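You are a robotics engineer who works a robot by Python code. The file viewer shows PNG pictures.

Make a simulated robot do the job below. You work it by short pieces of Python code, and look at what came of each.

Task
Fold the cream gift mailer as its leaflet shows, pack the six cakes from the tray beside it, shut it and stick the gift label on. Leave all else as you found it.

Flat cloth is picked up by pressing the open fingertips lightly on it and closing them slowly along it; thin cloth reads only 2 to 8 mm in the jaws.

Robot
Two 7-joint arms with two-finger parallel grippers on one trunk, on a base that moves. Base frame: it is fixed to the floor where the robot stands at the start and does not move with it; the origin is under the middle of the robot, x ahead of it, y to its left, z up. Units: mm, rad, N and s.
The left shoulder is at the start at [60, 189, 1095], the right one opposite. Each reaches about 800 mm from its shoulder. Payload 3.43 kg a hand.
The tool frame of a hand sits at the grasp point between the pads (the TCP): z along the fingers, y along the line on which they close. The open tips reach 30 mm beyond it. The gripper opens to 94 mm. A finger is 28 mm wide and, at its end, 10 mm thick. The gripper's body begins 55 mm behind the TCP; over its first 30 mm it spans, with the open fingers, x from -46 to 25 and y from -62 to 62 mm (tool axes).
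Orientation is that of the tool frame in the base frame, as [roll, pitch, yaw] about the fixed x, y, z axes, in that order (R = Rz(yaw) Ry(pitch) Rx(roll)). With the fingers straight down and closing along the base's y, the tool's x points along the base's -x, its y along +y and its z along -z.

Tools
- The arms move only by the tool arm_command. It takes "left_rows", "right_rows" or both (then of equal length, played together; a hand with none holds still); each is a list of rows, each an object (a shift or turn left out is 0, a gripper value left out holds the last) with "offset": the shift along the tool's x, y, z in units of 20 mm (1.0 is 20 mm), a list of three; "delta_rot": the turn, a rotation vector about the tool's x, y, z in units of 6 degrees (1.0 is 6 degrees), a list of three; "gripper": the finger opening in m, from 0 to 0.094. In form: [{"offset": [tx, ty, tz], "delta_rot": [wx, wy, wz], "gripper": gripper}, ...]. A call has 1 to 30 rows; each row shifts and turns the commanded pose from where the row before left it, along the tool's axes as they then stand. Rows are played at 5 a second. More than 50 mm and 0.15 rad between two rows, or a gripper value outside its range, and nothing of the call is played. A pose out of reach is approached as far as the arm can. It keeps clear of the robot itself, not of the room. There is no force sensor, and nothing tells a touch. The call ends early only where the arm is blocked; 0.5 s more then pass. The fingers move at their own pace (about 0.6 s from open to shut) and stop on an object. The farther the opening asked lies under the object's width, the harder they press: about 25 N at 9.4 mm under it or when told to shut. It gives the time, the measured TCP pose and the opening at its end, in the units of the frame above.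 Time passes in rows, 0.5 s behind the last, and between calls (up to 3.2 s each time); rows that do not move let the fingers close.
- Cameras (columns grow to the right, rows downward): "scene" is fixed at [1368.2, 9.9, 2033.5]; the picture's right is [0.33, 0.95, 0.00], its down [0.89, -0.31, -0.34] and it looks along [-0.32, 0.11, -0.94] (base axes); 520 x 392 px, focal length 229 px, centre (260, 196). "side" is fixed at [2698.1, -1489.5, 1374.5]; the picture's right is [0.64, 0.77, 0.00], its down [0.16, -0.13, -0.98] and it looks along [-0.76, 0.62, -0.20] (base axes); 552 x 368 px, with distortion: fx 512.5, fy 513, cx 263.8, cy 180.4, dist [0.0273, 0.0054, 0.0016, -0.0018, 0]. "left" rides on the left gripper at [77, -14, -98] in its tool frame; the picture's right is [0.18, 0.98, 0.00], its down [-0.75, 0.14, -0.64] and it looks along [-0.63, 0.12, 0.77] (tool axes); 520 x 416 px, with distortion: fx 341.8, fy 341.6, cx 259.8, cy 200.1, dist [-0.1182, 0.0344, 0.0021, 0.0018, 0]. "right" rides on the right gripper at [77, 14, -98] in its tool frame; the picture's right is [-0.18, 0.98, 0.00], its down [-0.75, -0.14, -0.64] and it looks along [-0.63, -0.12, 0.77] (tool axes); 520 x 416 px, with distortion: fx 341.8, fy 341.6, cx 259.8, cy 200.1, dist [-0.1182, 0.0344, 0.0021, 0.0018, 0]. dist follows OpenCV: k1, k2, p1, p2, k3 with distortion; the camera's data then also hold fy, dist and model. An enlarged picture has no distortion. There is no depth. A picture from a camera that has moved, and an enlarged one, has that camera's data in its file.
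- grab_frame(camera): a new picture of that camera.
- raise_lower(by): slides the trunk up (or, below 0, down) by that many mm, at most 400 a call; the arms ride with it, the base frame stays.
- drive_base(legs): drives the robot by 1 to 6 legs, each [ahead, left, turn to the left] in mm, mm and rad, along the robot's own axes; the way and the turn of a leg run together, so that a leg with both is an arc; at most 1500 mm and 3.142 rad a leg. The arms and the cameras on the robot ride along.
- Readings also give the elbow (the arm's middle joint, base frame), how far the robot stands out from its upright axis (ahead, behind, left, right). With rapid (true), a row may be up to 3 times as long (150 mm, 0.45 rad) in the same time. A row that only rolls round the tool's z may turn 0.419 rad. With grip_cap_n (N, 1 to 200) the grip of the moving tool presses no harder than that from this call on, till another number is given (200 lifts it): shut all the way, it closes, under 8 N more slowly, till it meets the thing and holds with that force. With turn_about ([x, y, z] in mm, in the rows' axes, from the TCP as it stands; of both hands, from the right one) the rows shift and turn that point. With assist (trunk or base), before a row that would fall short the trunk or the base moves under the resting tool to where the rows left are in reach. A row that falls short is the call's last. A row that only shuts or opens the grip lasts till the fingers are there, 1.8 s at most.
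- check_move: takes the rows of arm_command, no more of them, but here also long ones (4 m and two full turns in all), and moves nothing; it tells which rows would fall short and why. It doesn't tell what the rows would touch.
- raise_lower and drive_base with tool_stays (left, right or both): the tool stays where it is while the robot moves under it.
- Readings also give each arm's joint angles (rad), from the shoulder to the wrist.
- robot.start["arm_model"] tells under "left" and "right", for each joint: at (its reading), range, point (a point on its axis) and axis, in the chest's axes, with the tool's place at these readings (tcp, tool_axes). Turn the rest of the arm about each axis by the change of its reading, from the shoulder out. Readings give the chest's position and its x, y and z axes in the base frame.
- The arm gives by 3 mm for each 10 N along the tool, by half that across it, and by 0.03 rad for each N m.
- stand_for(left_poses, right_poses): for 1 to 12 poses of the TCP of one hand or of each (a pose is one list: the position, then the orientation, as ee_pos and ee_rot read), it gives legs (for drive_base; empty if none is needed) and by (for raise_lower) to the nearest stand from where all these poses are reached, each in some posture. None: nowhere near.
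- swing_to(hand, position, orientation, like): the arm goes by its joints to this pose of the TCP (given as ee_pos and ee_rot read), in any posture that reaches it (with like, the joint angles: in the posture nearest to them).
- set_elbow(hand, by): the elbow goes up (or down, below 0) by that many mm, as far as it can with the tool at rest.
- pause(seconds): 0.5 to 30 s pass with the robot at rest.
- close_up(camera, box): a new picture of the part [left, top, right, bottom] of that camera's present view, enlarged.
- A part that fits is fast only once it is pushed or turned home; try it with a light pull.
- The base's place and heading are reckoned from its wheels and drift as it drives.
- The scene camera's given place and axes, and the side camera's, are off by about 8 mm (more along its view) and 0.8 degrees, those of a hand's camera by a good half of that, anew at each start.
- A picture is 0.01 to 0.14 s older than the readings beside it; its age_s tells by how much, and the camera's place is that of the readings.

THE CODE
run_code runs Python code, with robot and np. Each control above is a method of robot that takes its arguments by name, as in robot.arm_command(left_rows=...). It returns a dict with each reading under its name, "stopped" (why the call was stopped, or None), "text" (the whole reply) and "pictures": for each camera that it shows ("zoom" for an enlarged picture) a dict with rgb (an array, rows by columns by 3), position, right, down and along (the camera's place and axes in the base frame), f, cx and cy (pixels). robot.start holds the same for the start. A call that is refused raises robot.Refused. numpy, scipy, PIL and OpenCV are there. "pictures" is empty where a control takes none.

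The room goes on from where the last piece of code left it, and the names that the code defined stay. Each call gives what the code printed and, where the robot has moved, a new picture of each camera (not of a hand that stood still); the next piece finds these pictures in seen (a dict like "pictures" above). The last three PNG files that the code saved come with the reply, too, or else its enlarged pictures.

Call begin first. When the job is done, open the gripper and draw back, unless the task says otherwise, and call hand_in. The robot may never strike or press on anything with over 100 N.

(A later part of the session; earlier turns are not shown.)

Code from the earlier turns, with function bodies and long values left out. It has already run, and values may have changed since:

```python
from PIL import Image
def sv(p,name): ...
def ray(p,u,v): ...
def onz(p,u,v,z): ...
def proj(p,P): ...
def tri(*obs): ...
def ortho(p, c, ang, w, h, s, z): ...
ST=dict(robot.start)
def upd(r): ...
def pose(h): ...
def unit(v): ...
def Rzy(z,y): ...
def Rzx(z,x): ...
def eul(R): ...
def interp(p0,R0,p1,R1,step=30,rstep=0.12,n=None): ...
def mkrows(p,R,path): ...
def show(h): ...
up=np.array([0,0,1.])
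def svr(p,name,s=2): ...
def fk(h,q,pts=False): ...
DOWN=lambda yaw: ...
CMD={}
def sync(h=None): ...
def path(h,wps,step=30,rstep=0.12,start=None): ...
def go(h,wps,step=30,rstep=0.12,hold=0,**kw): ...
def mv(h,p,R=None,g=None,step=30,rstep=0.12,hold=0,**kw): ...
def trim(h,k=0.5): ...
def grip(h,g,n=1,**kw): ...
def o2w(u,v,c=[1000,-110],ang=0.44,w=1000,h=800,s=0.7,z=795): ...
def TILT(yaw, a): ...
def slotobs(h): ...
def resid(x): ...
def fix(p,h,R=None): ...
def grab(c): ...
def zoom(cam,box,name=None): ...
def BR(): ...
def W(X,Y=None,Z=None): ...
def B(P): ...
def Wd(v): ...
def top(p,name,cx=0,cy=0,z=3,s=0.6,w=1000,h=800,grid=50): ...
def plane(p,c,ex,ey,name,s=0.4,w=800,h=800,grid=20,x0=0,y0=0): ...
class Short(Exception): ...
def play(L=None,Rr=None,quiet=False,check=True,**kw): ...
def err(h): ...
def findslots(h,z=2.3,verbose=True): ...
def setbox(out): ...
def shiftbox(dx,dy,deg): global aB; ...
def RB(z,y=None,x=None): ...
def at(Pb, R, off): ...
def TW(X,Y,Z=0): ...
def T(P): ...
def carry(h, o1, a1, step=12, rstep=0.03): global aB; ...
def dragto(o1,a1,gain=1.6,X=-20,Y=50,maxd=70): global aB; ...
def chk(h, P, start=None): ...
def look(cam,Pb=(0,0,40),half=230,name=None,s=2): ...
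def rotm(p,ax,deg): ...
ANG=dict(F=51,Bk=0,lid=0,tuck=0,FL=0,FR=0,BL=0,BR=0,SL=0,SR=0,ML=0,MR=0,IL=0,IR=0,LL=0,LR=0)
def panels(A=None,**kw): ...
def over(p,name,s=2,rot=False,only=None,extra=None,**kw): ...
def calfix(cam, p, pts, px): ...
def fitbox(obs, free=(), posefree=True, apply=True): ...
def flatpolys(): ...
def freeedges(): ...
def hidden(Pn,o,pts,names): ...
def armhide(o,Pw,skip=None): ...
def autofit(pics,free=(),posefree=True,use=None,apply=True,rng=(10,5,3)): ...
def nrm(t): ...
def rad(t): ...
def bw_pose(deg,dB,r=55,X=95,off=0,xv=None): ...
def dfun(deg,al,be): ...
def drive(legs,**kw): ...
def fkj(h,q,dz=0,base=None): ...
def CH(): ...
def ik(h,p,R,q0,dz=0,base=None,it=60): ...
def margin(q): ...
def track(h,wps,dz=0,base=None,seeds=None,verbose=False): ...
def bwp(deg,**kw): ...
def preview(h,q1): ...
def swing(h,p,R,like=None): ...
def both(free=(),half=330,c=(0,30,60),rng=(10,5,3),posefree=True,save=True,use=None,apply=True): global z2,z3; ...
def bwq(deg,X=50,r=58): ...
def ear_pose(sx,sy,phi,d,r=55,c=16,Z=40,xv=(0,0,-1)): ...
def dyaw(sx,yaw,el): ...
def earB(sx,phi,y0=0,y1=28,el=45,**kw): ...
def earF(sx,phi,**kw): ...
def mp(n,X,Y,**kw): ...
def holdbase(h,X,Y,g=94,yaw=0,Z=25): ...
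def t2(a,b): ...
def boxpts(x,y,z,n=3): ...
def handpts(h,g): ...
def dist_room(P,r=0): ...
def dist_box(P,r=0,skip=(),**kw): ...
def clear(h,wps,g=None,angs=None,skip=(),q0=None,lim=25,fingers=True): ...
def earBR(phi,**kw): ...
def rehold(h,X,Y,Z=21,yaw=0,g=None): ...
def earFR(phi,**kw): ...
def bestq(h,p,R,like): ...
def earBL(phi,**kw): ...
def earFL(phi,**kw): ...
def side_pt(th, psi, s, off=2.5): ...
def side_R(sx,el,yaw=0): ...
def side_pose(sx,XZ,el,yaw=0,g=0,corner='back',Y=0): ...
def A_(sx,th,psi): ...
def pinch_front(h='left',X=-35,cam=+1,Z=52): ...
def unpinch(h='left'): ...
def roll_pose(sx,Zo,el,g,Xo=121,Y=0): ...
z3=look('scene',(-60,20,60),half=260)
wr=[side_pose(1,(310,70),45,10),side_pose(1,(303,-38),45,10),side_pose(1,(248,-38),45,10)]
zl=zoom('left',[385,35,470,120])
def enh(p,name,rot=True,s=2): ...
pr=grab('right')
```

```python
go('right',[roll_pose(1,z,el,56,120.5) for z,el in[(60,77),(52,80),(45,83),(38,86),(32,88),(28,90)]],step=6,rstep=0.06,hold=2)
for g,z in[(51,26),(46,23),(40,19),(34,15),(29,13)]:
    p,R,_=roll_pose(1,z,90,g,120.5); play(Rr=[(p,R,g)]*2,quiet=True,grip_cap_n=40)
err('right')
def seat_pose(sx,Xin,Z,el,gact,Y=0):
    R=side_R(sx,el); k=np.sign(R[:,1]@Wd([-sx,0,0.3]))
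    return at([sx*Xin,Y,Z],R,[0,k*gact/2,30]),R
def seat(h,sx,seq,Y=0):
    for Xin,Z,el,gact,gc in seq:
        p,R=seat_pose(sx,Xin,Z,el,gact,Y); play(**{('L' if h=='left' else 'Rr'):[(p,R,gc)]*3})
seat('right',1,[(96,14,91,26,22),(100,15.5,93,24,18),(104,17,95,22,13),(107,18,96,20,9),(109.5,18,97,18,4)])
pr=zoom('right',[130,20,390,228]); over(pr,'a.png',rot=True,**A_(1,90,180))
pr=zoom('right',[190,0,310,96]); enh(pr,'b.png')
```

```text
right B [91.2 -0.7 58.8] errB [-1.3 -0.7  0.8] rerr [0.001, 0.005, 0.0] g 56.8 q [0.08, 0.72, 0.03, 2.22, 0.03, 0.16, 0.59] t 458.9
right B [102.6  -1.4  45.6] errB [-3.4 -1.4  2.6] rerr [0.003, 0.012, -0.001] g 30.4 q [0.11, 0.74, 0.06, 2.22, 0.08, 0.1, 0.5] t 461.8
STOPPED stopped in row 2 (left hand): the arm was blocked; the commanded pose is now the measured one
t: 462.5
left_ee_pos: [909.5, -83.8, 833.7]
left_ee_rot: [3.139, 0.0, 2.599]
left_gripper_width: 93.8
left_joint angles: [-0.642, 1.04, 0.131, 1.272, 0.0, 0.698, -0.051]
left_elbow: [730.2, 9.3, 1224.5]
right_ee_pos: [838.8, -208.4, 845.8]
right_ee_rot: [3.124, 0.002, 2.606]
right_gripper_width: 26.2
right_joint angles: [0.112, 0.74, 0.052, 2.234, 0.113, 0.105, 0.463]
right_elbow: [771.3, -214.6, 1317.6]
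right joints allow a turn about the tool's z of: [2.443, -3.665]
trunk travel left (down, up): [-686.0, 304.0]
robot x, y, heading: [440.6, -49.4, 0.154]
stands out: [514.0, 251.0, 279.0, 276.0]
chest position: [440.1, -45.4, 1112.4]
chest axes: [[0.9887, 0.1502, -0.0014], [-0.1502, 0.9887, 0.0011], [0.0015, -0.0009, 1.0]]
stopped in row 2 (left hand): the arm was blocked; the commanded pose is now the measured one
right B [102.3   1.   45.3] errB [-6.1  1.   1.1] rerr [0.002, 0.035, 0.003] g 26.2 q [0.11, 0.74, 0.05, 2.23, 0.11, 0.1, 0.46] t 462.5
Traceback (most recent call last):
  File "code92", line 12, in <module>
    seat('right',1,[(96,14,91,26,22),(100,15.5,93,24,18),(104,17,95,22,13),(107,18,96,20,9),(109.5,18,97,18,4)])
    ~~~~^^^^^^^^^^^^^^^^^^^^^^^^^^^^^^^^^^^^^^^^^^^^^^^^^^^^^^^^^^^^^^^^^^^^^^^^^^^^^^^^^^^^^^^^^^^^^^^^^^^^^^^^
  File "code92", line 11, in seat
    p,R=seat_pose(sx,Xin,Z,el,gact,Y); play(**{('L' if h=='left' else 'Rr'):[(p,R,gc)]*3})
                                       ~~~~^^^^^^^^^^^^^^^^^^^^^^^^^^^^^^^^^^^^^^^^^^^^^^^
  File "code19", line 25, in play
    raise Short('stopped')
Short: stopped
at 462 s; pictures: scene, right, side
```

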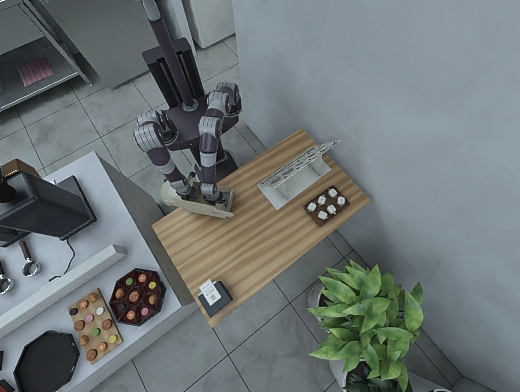

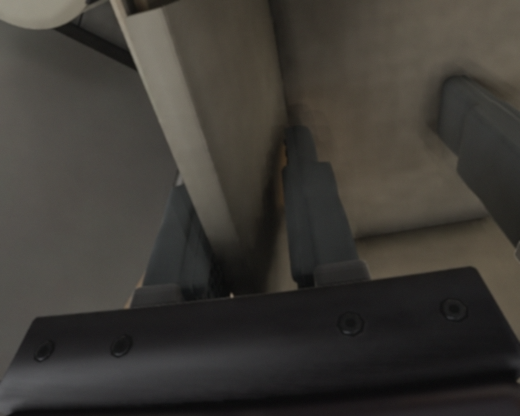

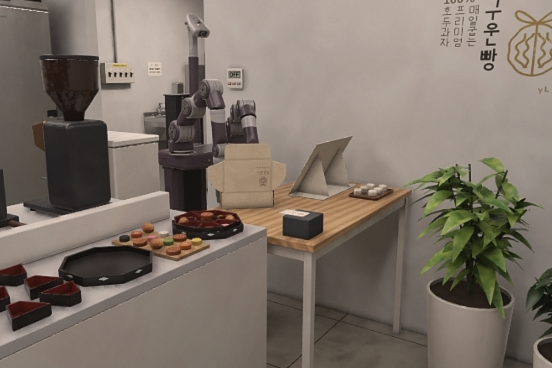

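```python
sync(); err('left'); err('right')
pr=grab('right'); over(pr,'a.png',rot=True,**A_(1,90,163))
pr=zoom('right',[200,0,340,130]); enh(pr,'b.png')
pl=grab('left'); over(pl,'c.png',rot=True,**A_(1,90,163))
```

```text
left B [-40.9  -2.3  33.2] errB [0. 0. 0.] rerr [0.0, 0.0, 0.0] g 93.8 q [-0.64, 1.04, 0.13, 1.27, 0.0, 0.7, -0.05] t 462.5
right B [102.3   1.   45.3] errB [0. 0. 0.] rerr [0.0, 0.0, 0.0] g 26.2 q [0.11, 0.74, 0.05, 2.23, 0.11, 0.1, 0.46] t 462.5
at 462 s; pictures: a.png, b.png, c.png
```

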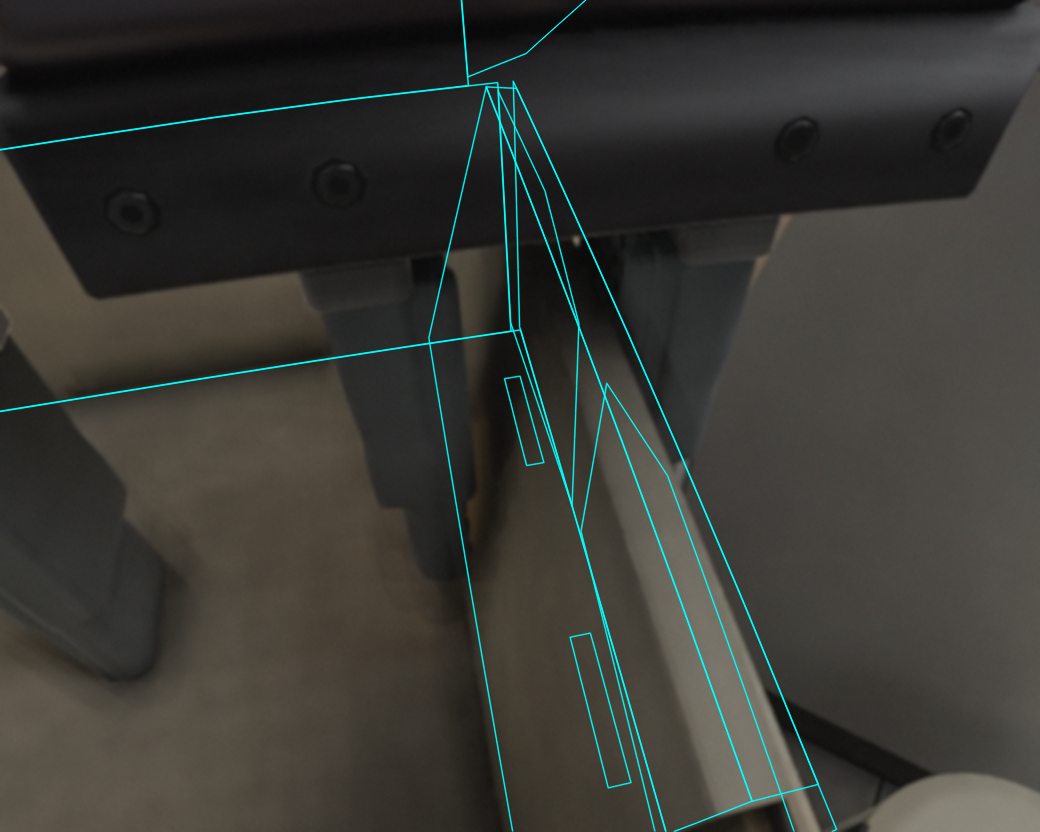

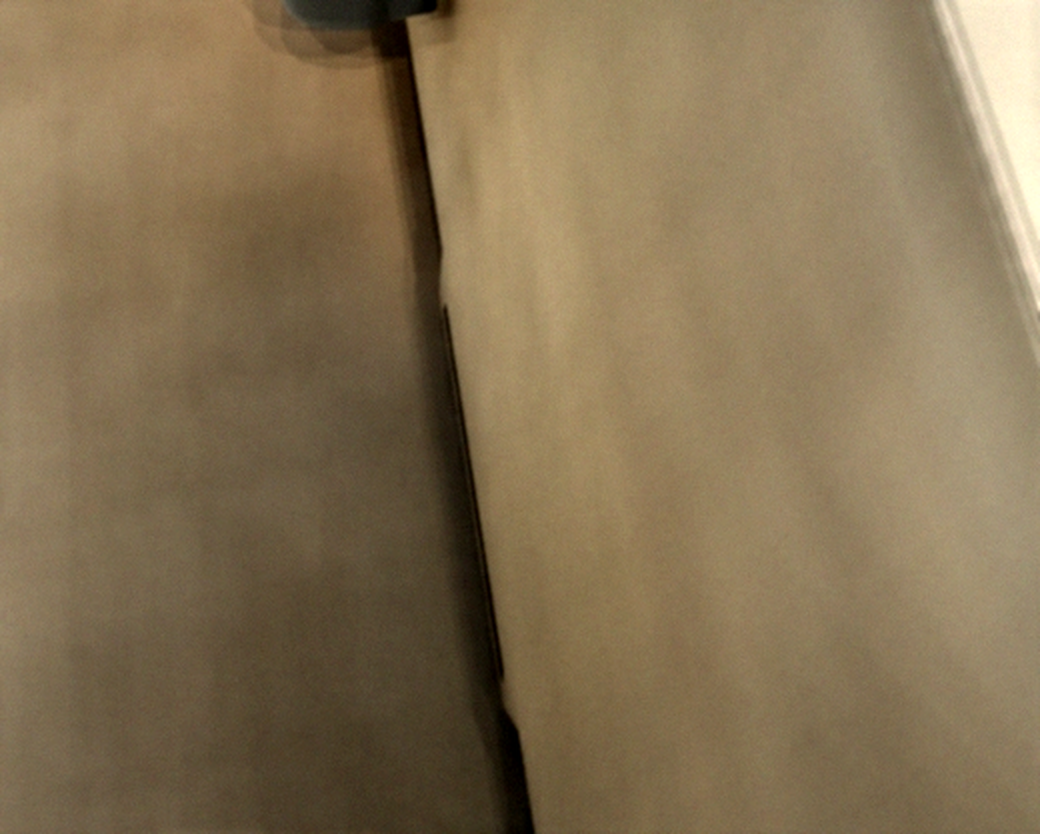

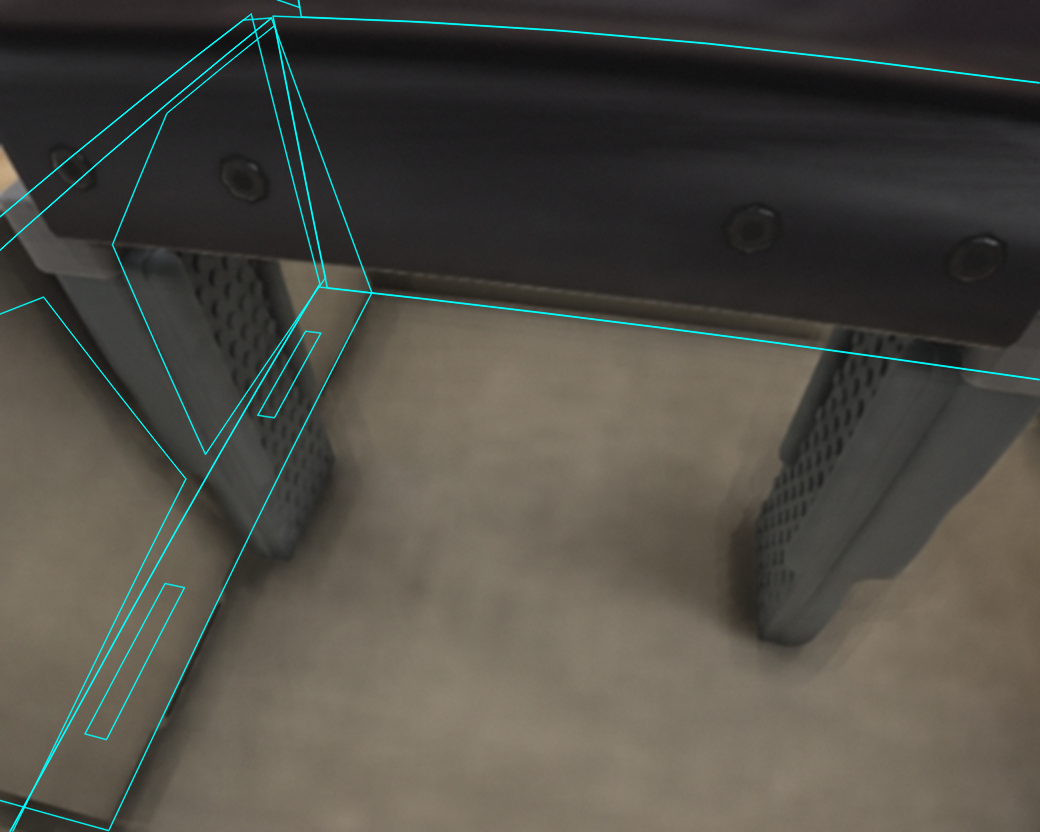

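```python
print(pose('left'),pose('right'))
```

```text
(array([909.5, -83.8, 833.7]), array([[-0.9,  0.5,  0. ],
       [ 0.5,  0.9,  0. ],
       [-0. ,  0. , -1. ]])) (array([ 838.8, -208.4,  845.8]), array([[-0.9,  0.5,  0. ],
       [ 0.5,  0.9,  0. ],
       [-0. ,  0. , -1. ]]))
at 462 s; pictures: none, as the robot has not moved
```

```python
print(ANG)
pr=grab('right'); over(pr,'a.png',rot=True)
pl=grab('left'); over(pl,'b.png',rot=True)
z=look('side',(0,30,60),half=330,name='c.png')
```

```text
{'F': 84.46154289068532, 'Bk': 85.71888102303403, 'lid': 0, 'tuck': 0, 'FL': 90, 'FR': 89, 'BL': 90, 'BR': 89, 'SL': 90, 'SR': 90, 'ML': 85.0, 'MR': 46.0, 'IL': 85.0, 'IR': 46.0, 'LL': 0, 'LR': 0}
at 462 s; pictures: a.png, b.png, c.png
```

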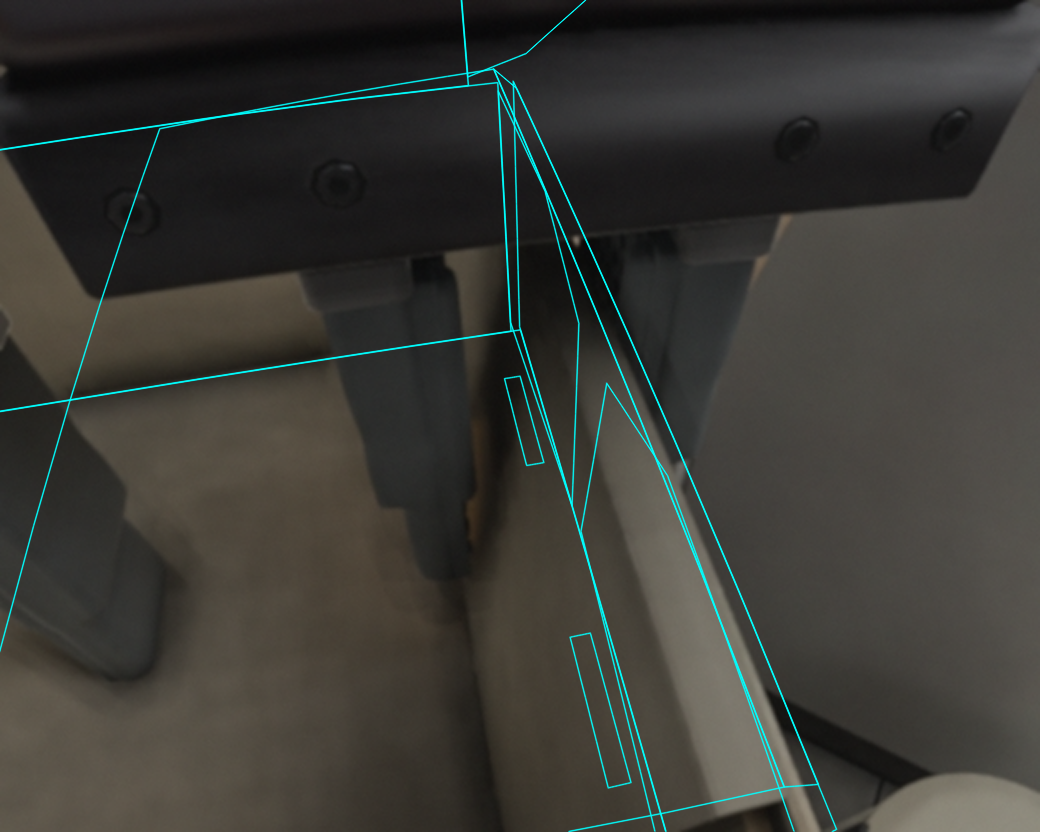

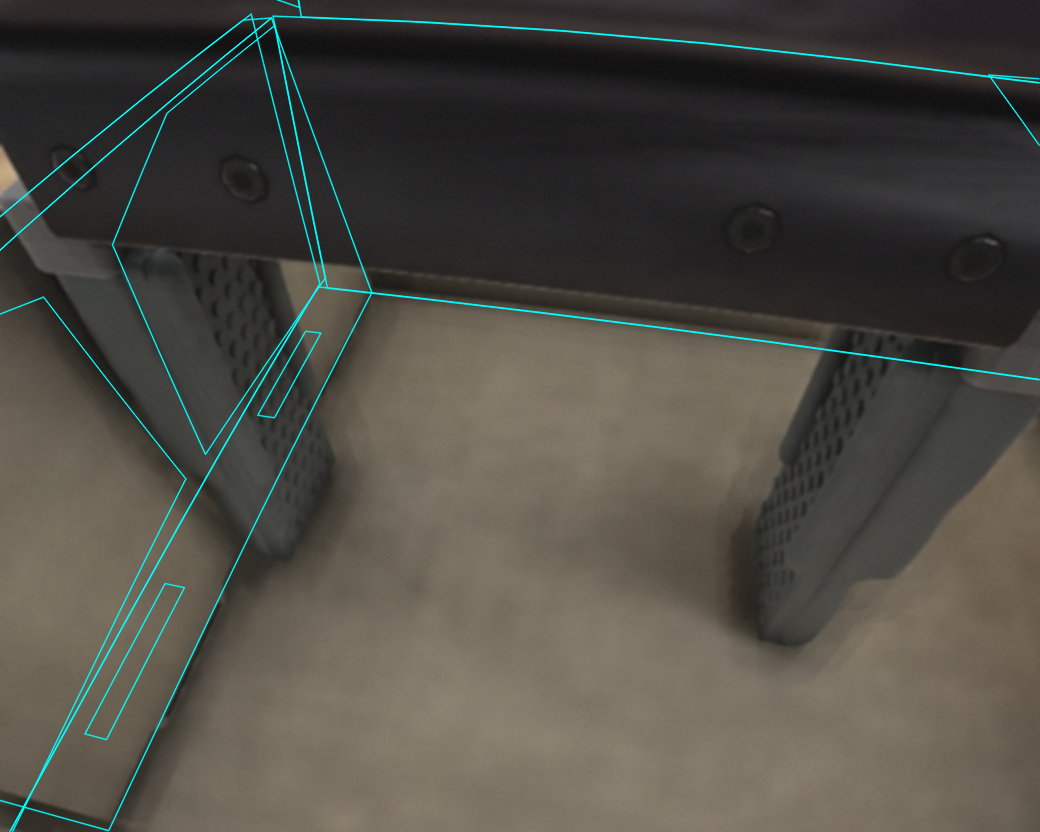

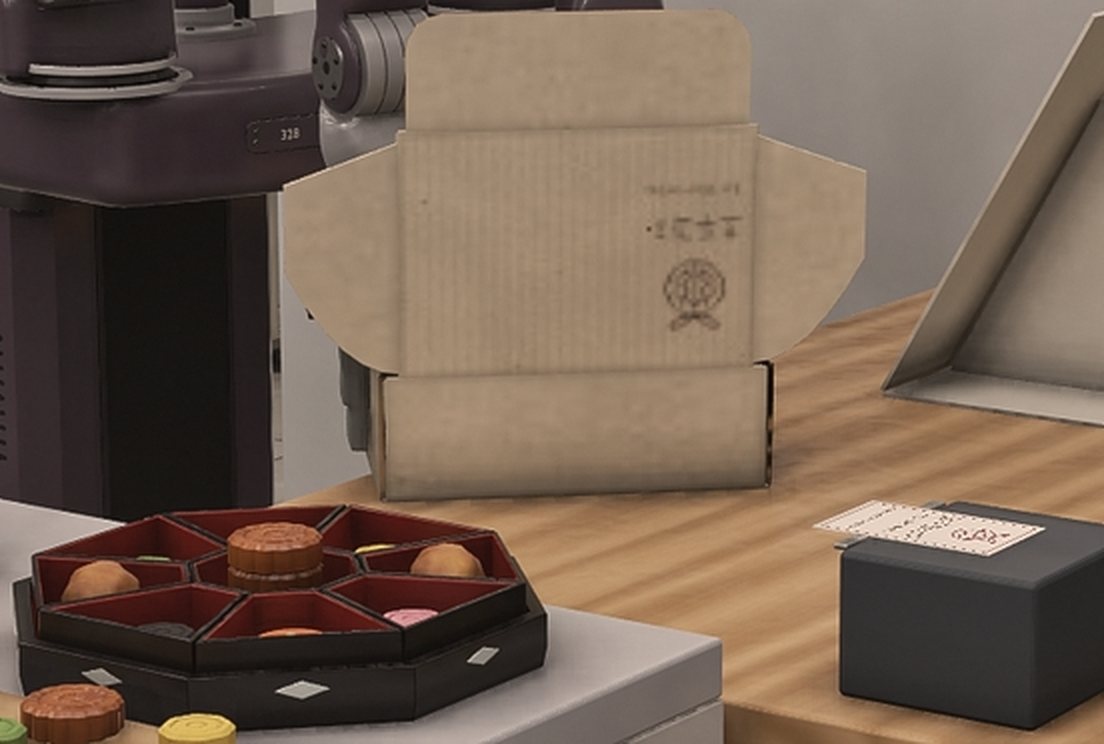

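```python
def gw(h): 
    v=ST[h+'_gripper_width']; return v
print(gw('right'),gw('left'))
def sq(h,sx,Z,el,gcmd,gact=None,dX=0,n=3,Y=0):
    g=gw(h) if gact is None else gact
    Xo=119.5+dX+(77-Z)*np.tan(np.radians(el-90))
    p,R,_=roll_pose(sx,Z,el,g,Xo,Y)
    play(**{('L' if h=='left' else 'Rr'):[(p,R,gcmd)]*n},quiet=True)
    p,R=pose(h); k=np.sign(R[:,1]@Wd([-sx,0,0.3])); g=gw(h)
    print('g',round(g,1),'inner tip',B(p+R@[0,k*g/2,30]).round(1),'outer tip',B(p+R@[0,-k*g/2,30]).round(1),'err',(B(p)-B(CMD[h][0])).round(1))
mv('left',W(-40.9,-2.3,25),step=5,hold=1)
sq('right',1,17,92,25,gact=29,dX=-2)
sq('right',1,19,94,25,gact=31,dX=-1)
sq('right',1,21,94,21,gact=29,dX=-1)
```

```text
26.2 93.8
left B [-40.8  -2.4  33. ] errB [ 0.1 -0.1  8. ] rerr [0.002, -0.0, 0.0] g 93.6 q [-0.64, 1.04, 0.13, 1.26, 0.0, 0.7, -0.05] t 463.2
g 28.7 inner tip [88.3  0.5 16.3] outer tip [117.    0.5  17.1] err [-2.2  0.3  0.2]
g 28.9 inner tip [90.7  1.1 15.7] outer tip [119.5   1.   17.4] err [-1.7  0.9 -1.3]
g 23.7 inner tip [95.1  0.6 17.5] outer tip [118.7   0.6  19. ] err [-0.8  0.4 -1.7]
at 466 s; pictures: scene, right, side
```

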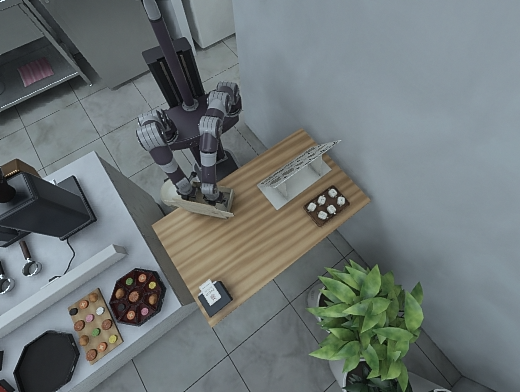

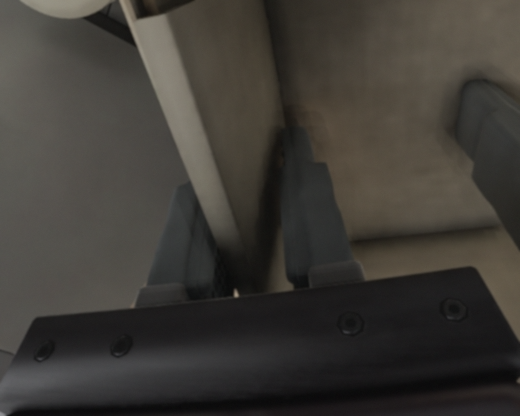

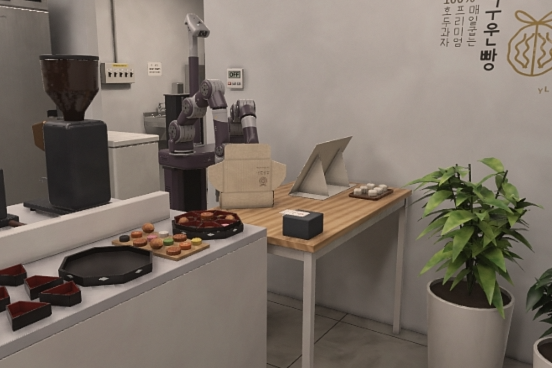

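```python
sq('right',1,22.5,95,17,gact=24)
sq('right',1,24,95,13,gact=20)
sq('right',1,25,95.5,9,gact=17)
pr=grab('right'); over(pr,'a.png',rot=True,**A_(1,90,178))
```

```text
g 19.6 inner tip [101.4  -0.8  18.4] outer tip [120.9  -0.8  20. ] err [-1.1 -0.9 -2.2]
g 15.9 inner tip [104.2   0.1  20.2] outer tip [120.    0.2  21.6] err [-2.   0.2 -2.2]
g 15.6 inner tip [105.8  -1.4  20.8] outer tip [121.3  -1.4  22.2] err [-2.2 -1.3 -2.6]
at 468 s; pictures: scene, right, side, a.png
```

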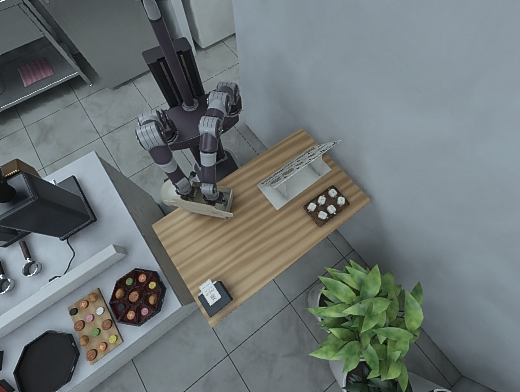

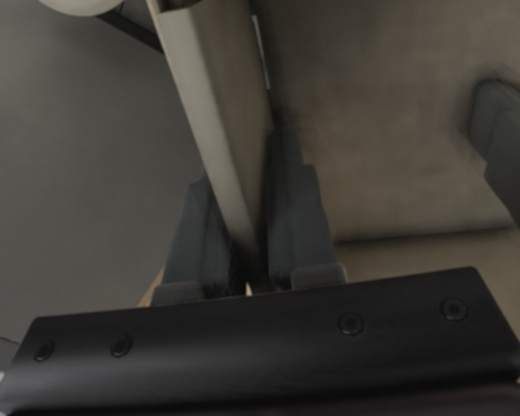

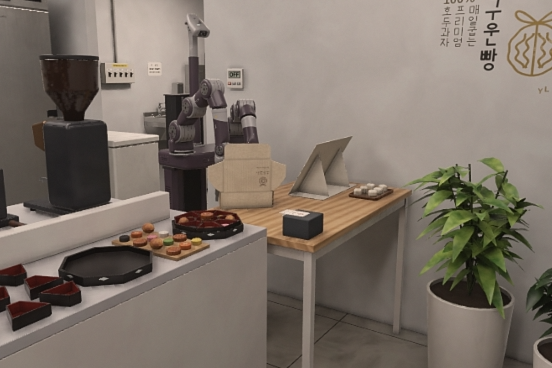

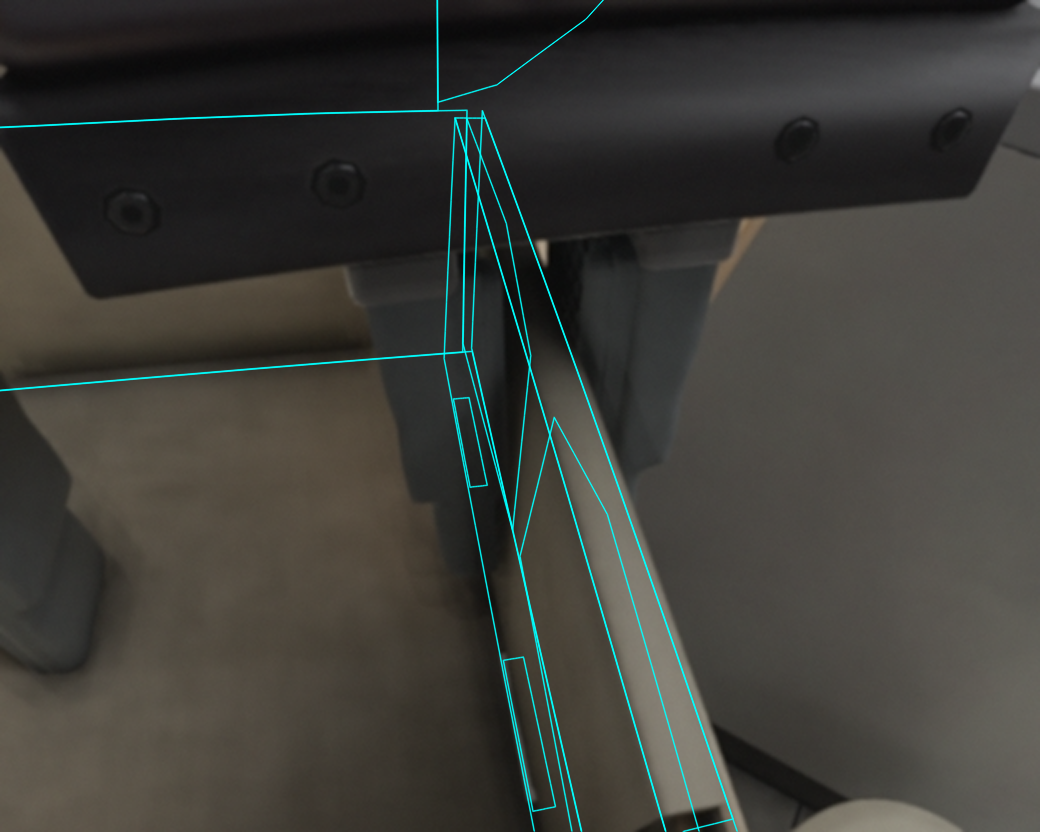

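```python
z=zoom('right',[215,0,315,110]); 
im=np.asarray(z['rgb']).astype(float); im=np.clip((im/255)**0.6*1.3,0,1)*255
Image.fromarray(im.astype(np.uint8)[::-1,::-1]).resize((int(im.shape[1]*2),int(im.shape[0]*2)),Image.LANCZOS).save('a.png')
print(im.shape)
z=look('side',(110,60,40),half=90,name='b.png')
```

```text
(417, 520, 3)
at 468 s; pictures: a.png, b.png
```

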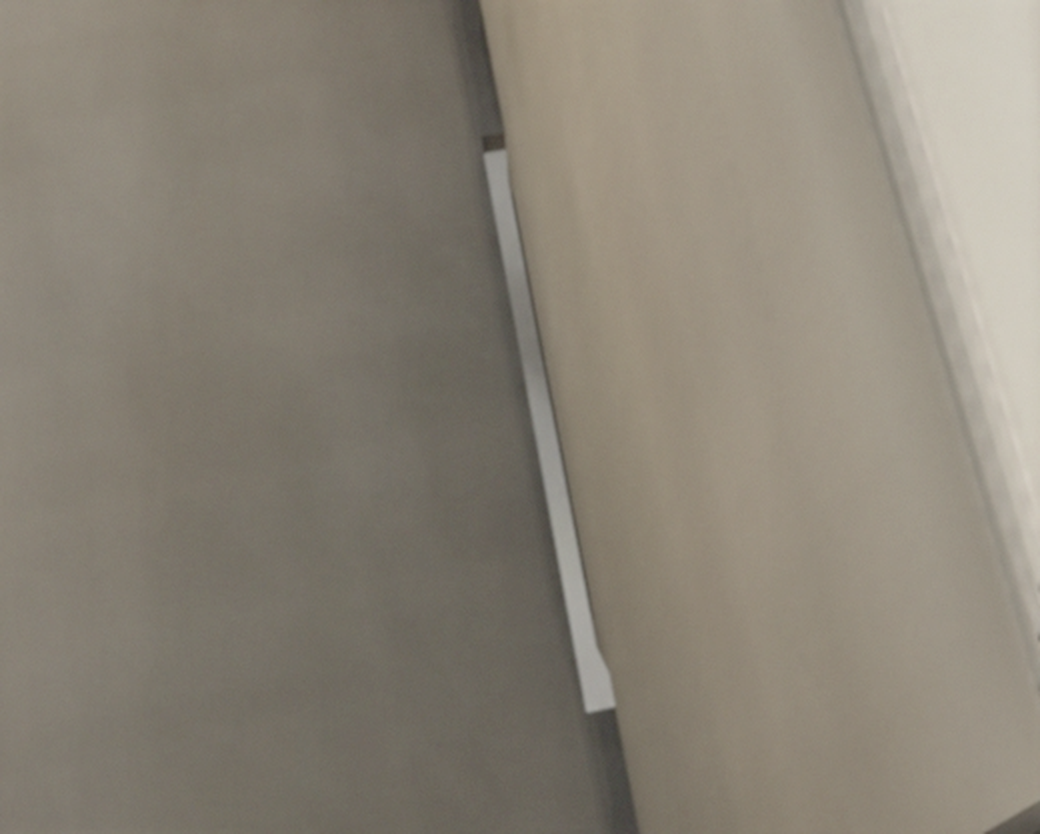

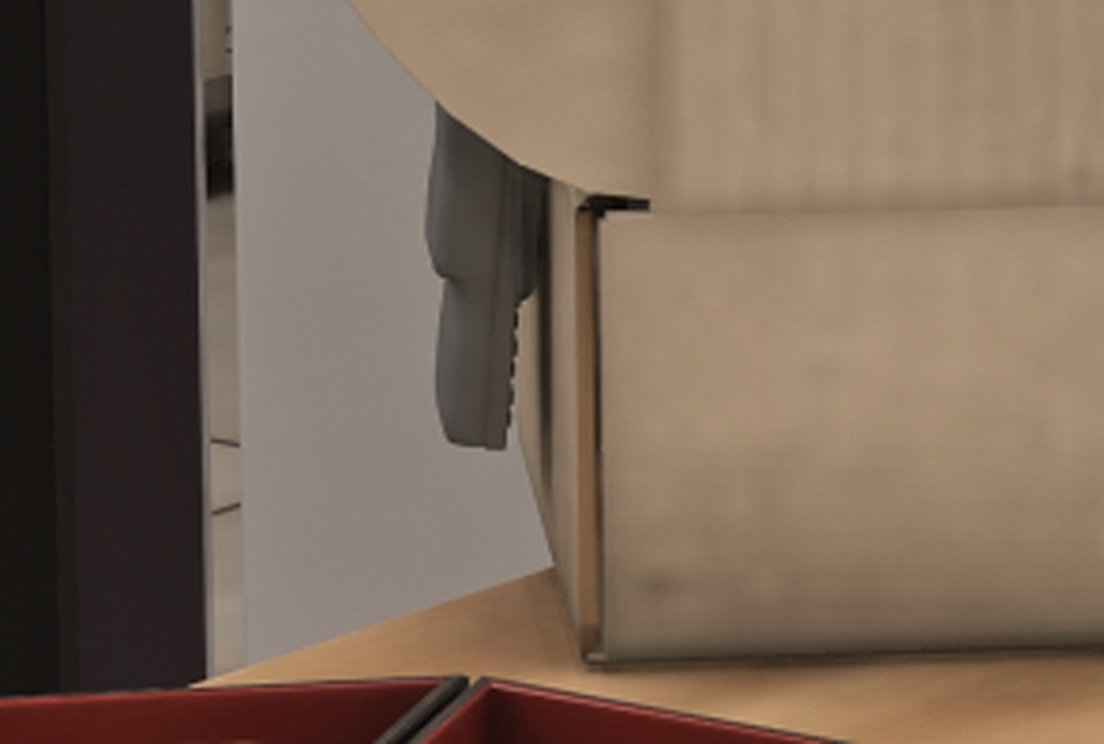

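```python
sq('right',1,21,95.5,7,gact=16,dX=-1)
sq('right',1,17.5,95.5,7,gact=16,dX=-1)
def zs(cam,box,name,gam=0.6,k=1.3,rot=True):
    z=zoom(cam,box); im=np.asarray(z['rgb']).astype(float); im=np.clip((im/255)**gam*k,0,1)*255
    im=im.astype(np.uint8)
    if rot: im=im[::-1,::-1]
    Image.fromarray(im).resize((int(im.shape[1]*2),int(im.shape[0]*2)),Image.LANCZOS).save(name); return z
z=zs('right',[215,0,315,110],'a.png')
```

```text
g 14.9 inner tip [106.    0.1  19. ] outer tip [120.8   0.1  20.2] err [-2.1  0.1 -0.6]
g 14.9 inner tip [105.9   0.1  19. ] outer tip [120.8   0.1  20.2] err [-2.4  0.1  2.9]
at 469 s; pictures: scene, side, a.png
```

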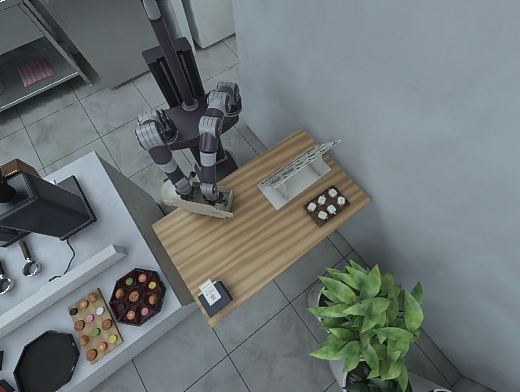

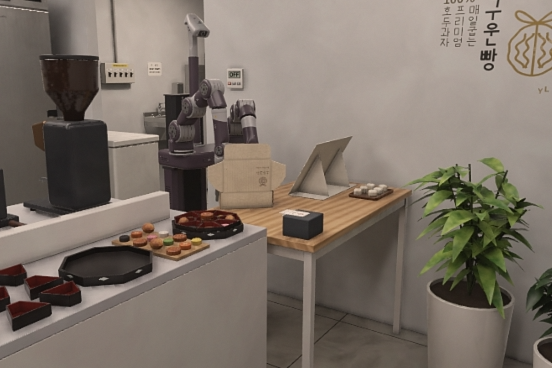

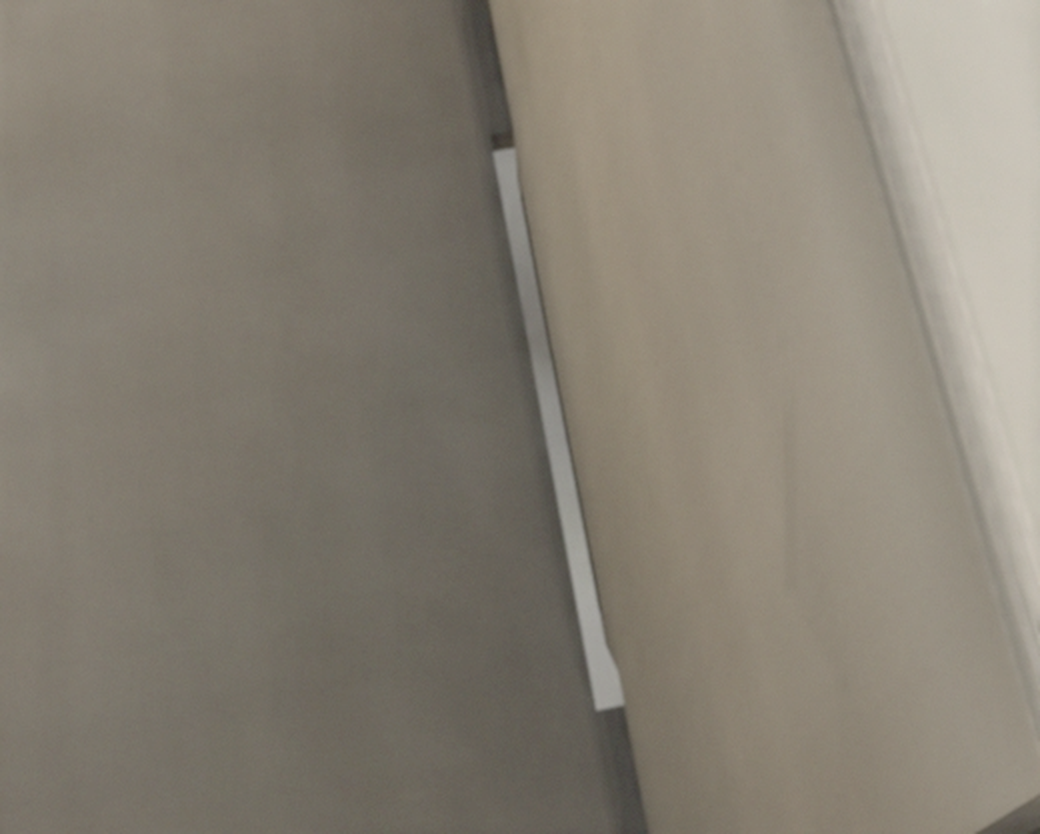

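```python
p,R=CMD['right']
play(Rr=[(p+[0,0,1.5],R,18)]*3+[(p+[0,0,2]+Wd([-3,0,0]),R,26)]*3+[(p+[0,0,2]+Wd([-6,0,0]),R,36)]*3)
upd(robot.pause(seconds=1.5))
pr=grab('right'); over(pr,'a.png',rot=True,**A_(1,90,180))
z=zs('right',[180,0,315,125],'b.png')
```

```text
right B [108.9  -2.6  49.6] errB [ 1.5 -2.6  1. ] rerr [-0.002, -0.006, 0.002] g 35.8 q [0.06, 0.74, 0.07, 2.18, -0.38, 0.23, 1.0] t 471.8
at 473 s; pictures: scene, right, side, a.png, b.png
```

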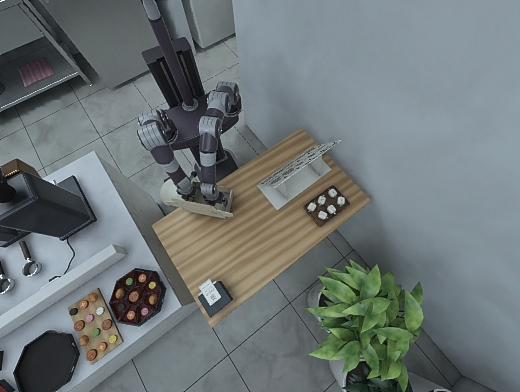

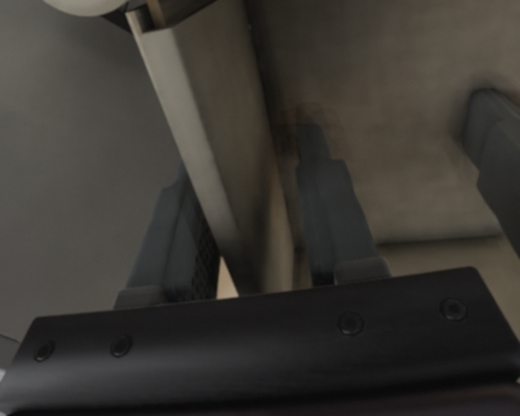

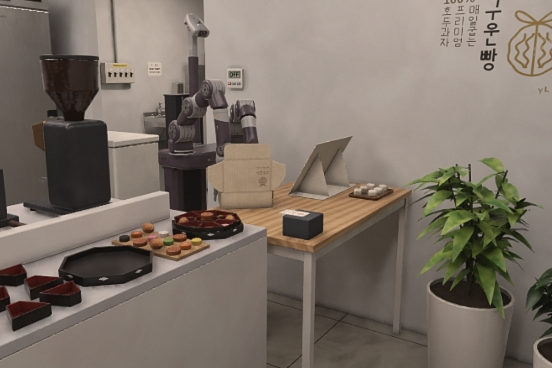

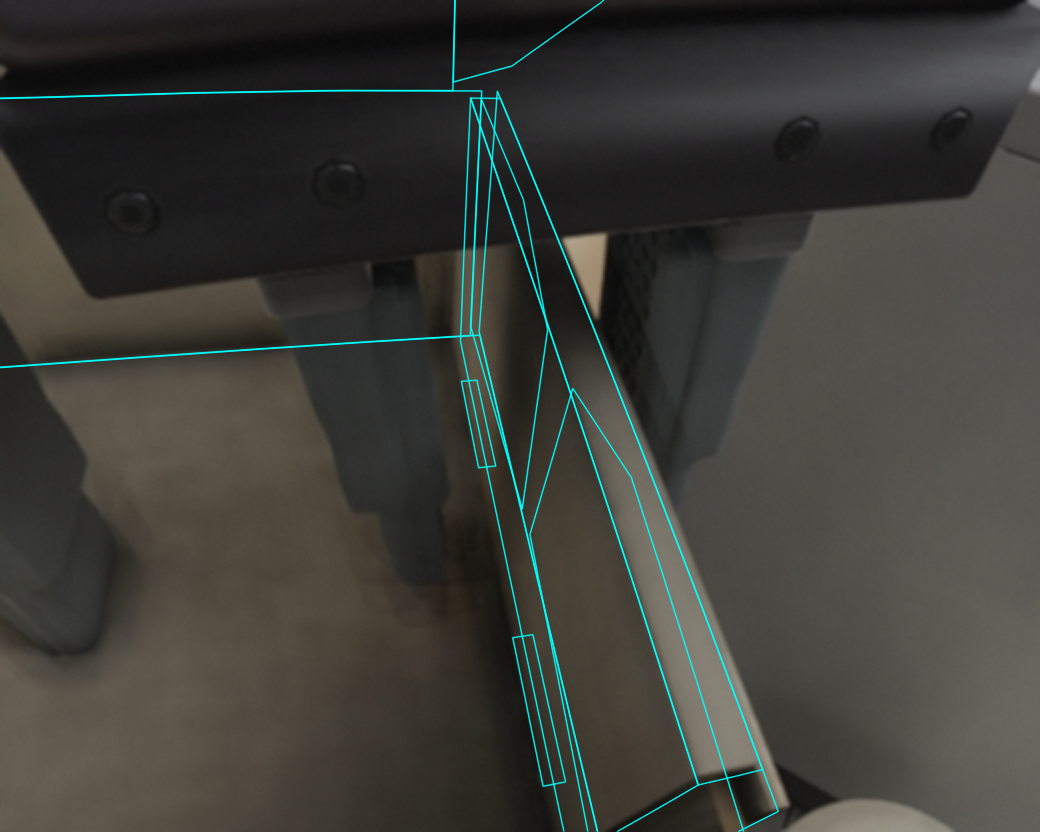

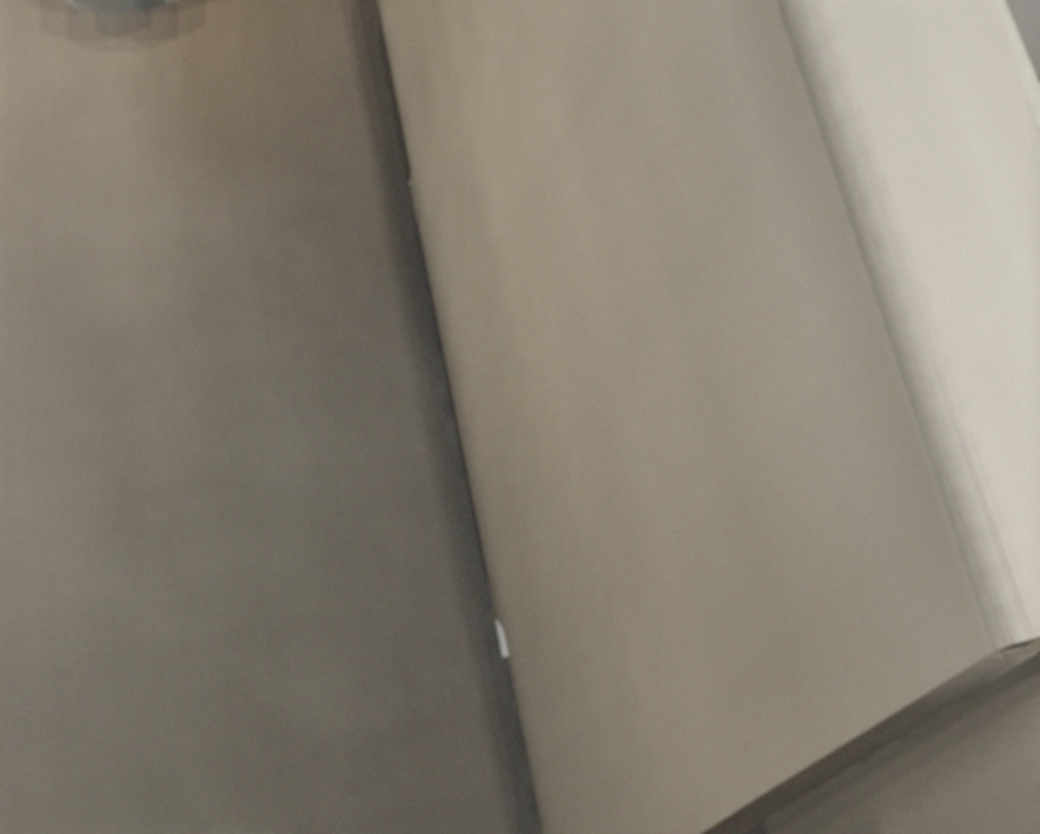

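```python
ANG.update(A_(1,90,180))
p,R=CMD['right']
mv('right',p+Wd([2,0,0]),side_R(1,90),g=36,quiet=True)
mv('right',W(110,0,135),step=20,quiet=True)
mv('left',W(-40.9,-2.3,45),step=8,quiet=True)
mv('left',W(-40.9,-2.3,135),g=60,step=20)
for el in (90,95.5):
    p,R,g=roll_pose(-1,20,el,16,124)
    o=track('left',[(p+[0,0,90],R),(p,R)],seeds=[ST['left_joint angles']],verbose=True)
print(robot.check_move(left_rows=mkrows(*CMD['left'],path('left',[(p+[0,0,90],R,None),(p,R,None)],40,0.14)))['text'])
pl=grab('left'); over(pl,'a.png',rot=True)
pr=grab('right'); over(pr,'b.png',rot=True)
```

```text
left B [-40.2  -3.8 134.8] errB [ 0.7 -1.5 -0.2] rerr [-0.0, -0.003, -0.0] g 59.9 q [-0.64, 0.83, 0.08, 1.34, 0.0, 0.89, -0.05] t 478.0
 err 0.1 margin 0.02 [-0.49, 0.89, 0.02, 1.29, 0.0, 0.94, -0.2] [-0.49, 1.05, 0.07, 1.25, 0.0, 0.77, -0.2]
 err 0.1 margin 0.05 [-0.54, 0.88, 0.03, 1.31, -0.12, 0.91, -0.08] [-0.54, 1.04, 0.08, 1.27, -0.14, 0.75, -0.05]
every row is in reach
at 478 s; pictures: scene, right, left, side, a.png, b.png
```

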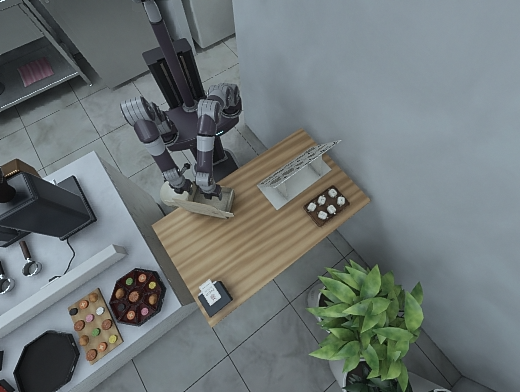

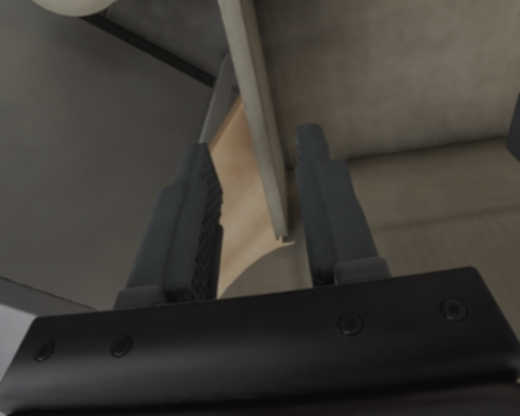

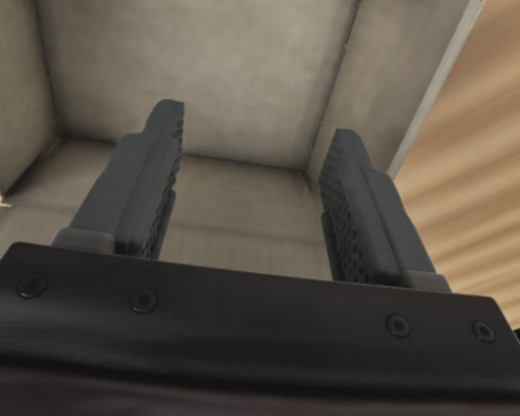

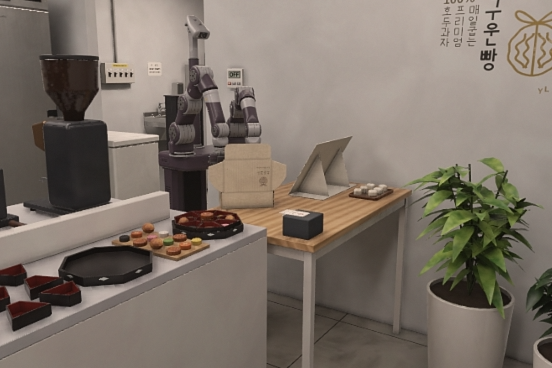

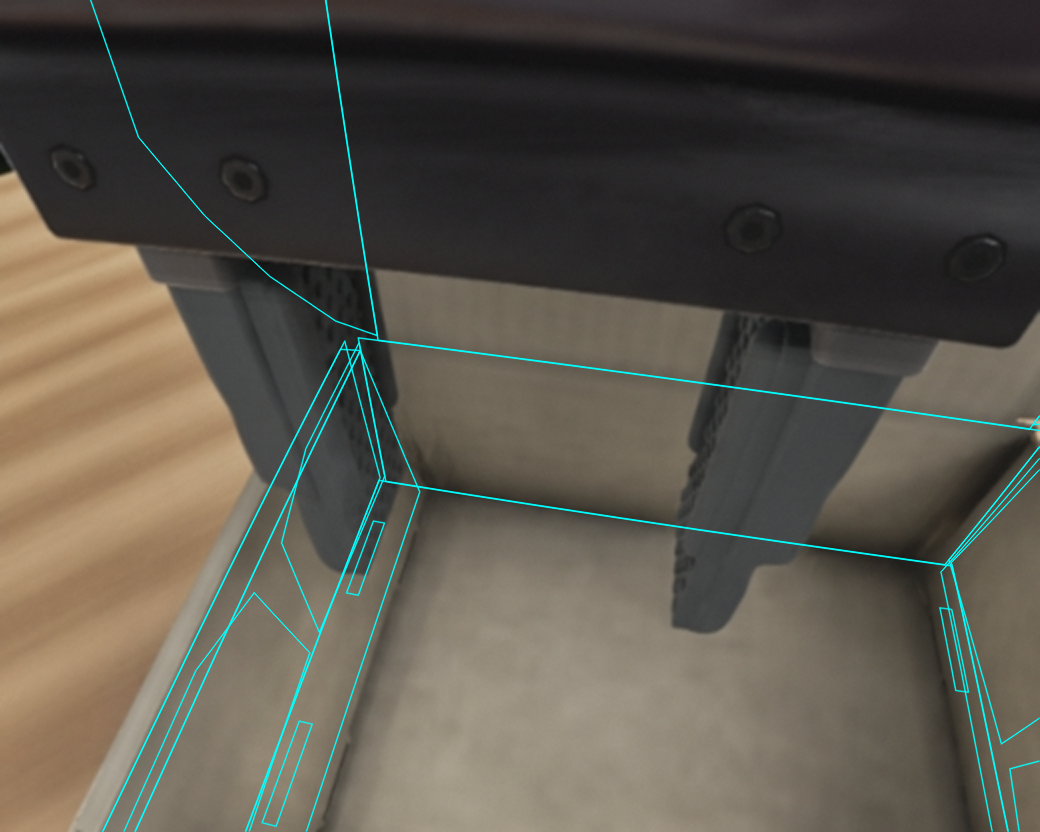

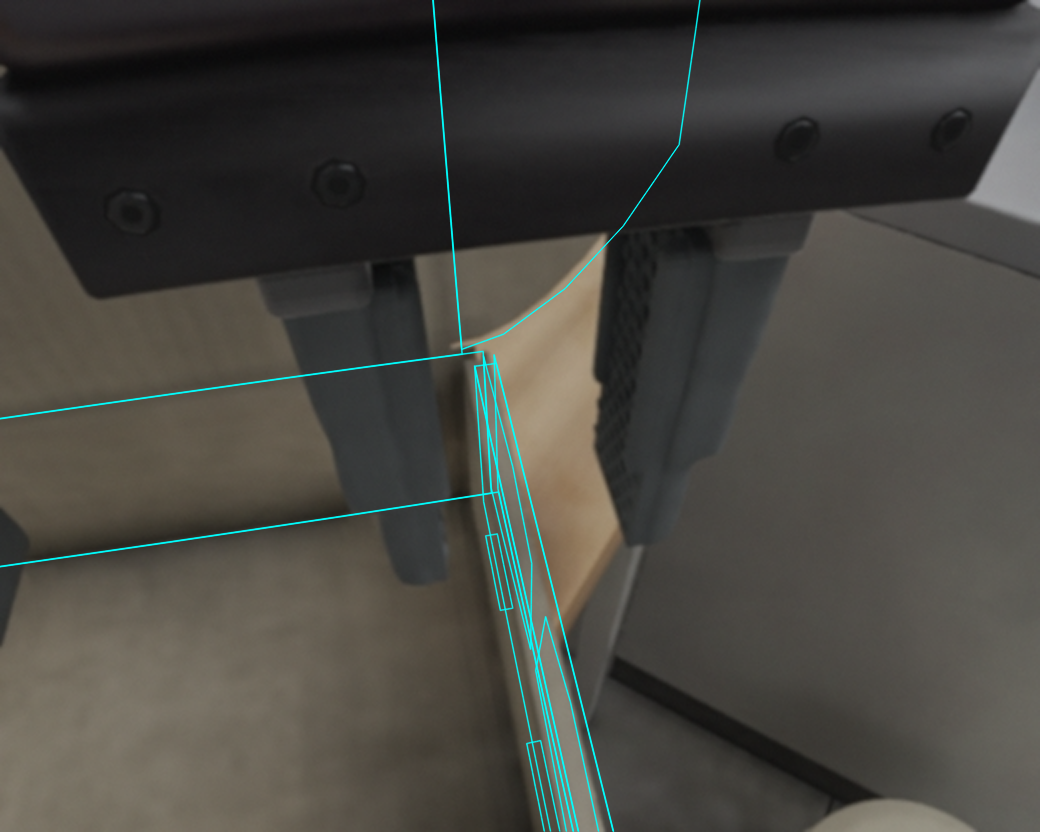

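```python
shiftbox(-2,0,0)
mv('left',W(-106,0,125),side_R(-1,90),g=50,hold=1,quiet=True); trim('left')
holdbase('right',44,0,g=94,yaw=0,Z=25)
mv('left',W(-106,0,47),step=15,hold=1)
pl=grab('left'); over(pl,'a.png',rot=True)
```

```text
box moved -2 0 0 -> [ 891.5 -118.4  800.5] -30.883156721518375
right B [46.2 -2.  32.6] errB [ 2.2 -2.   7.6] rerr [-0.001, 0.006, 0.0] g 93.4 q [-0.04, 0.78, 0.04, 2.09, -0.01, 0.22, 0.74] t 483.6
left B [-104.9   -0.2   44.3] errB [ 1.1 -0.2 -2.7] rerr [0.0, -0.0, -0.002] g 50.1 q [-0.51, 1.01, 0.14, 1.21, 0.0, 0.78, -0.18] t 486.0
at 486 s; pictures: scene, right, left, side, a.png
```

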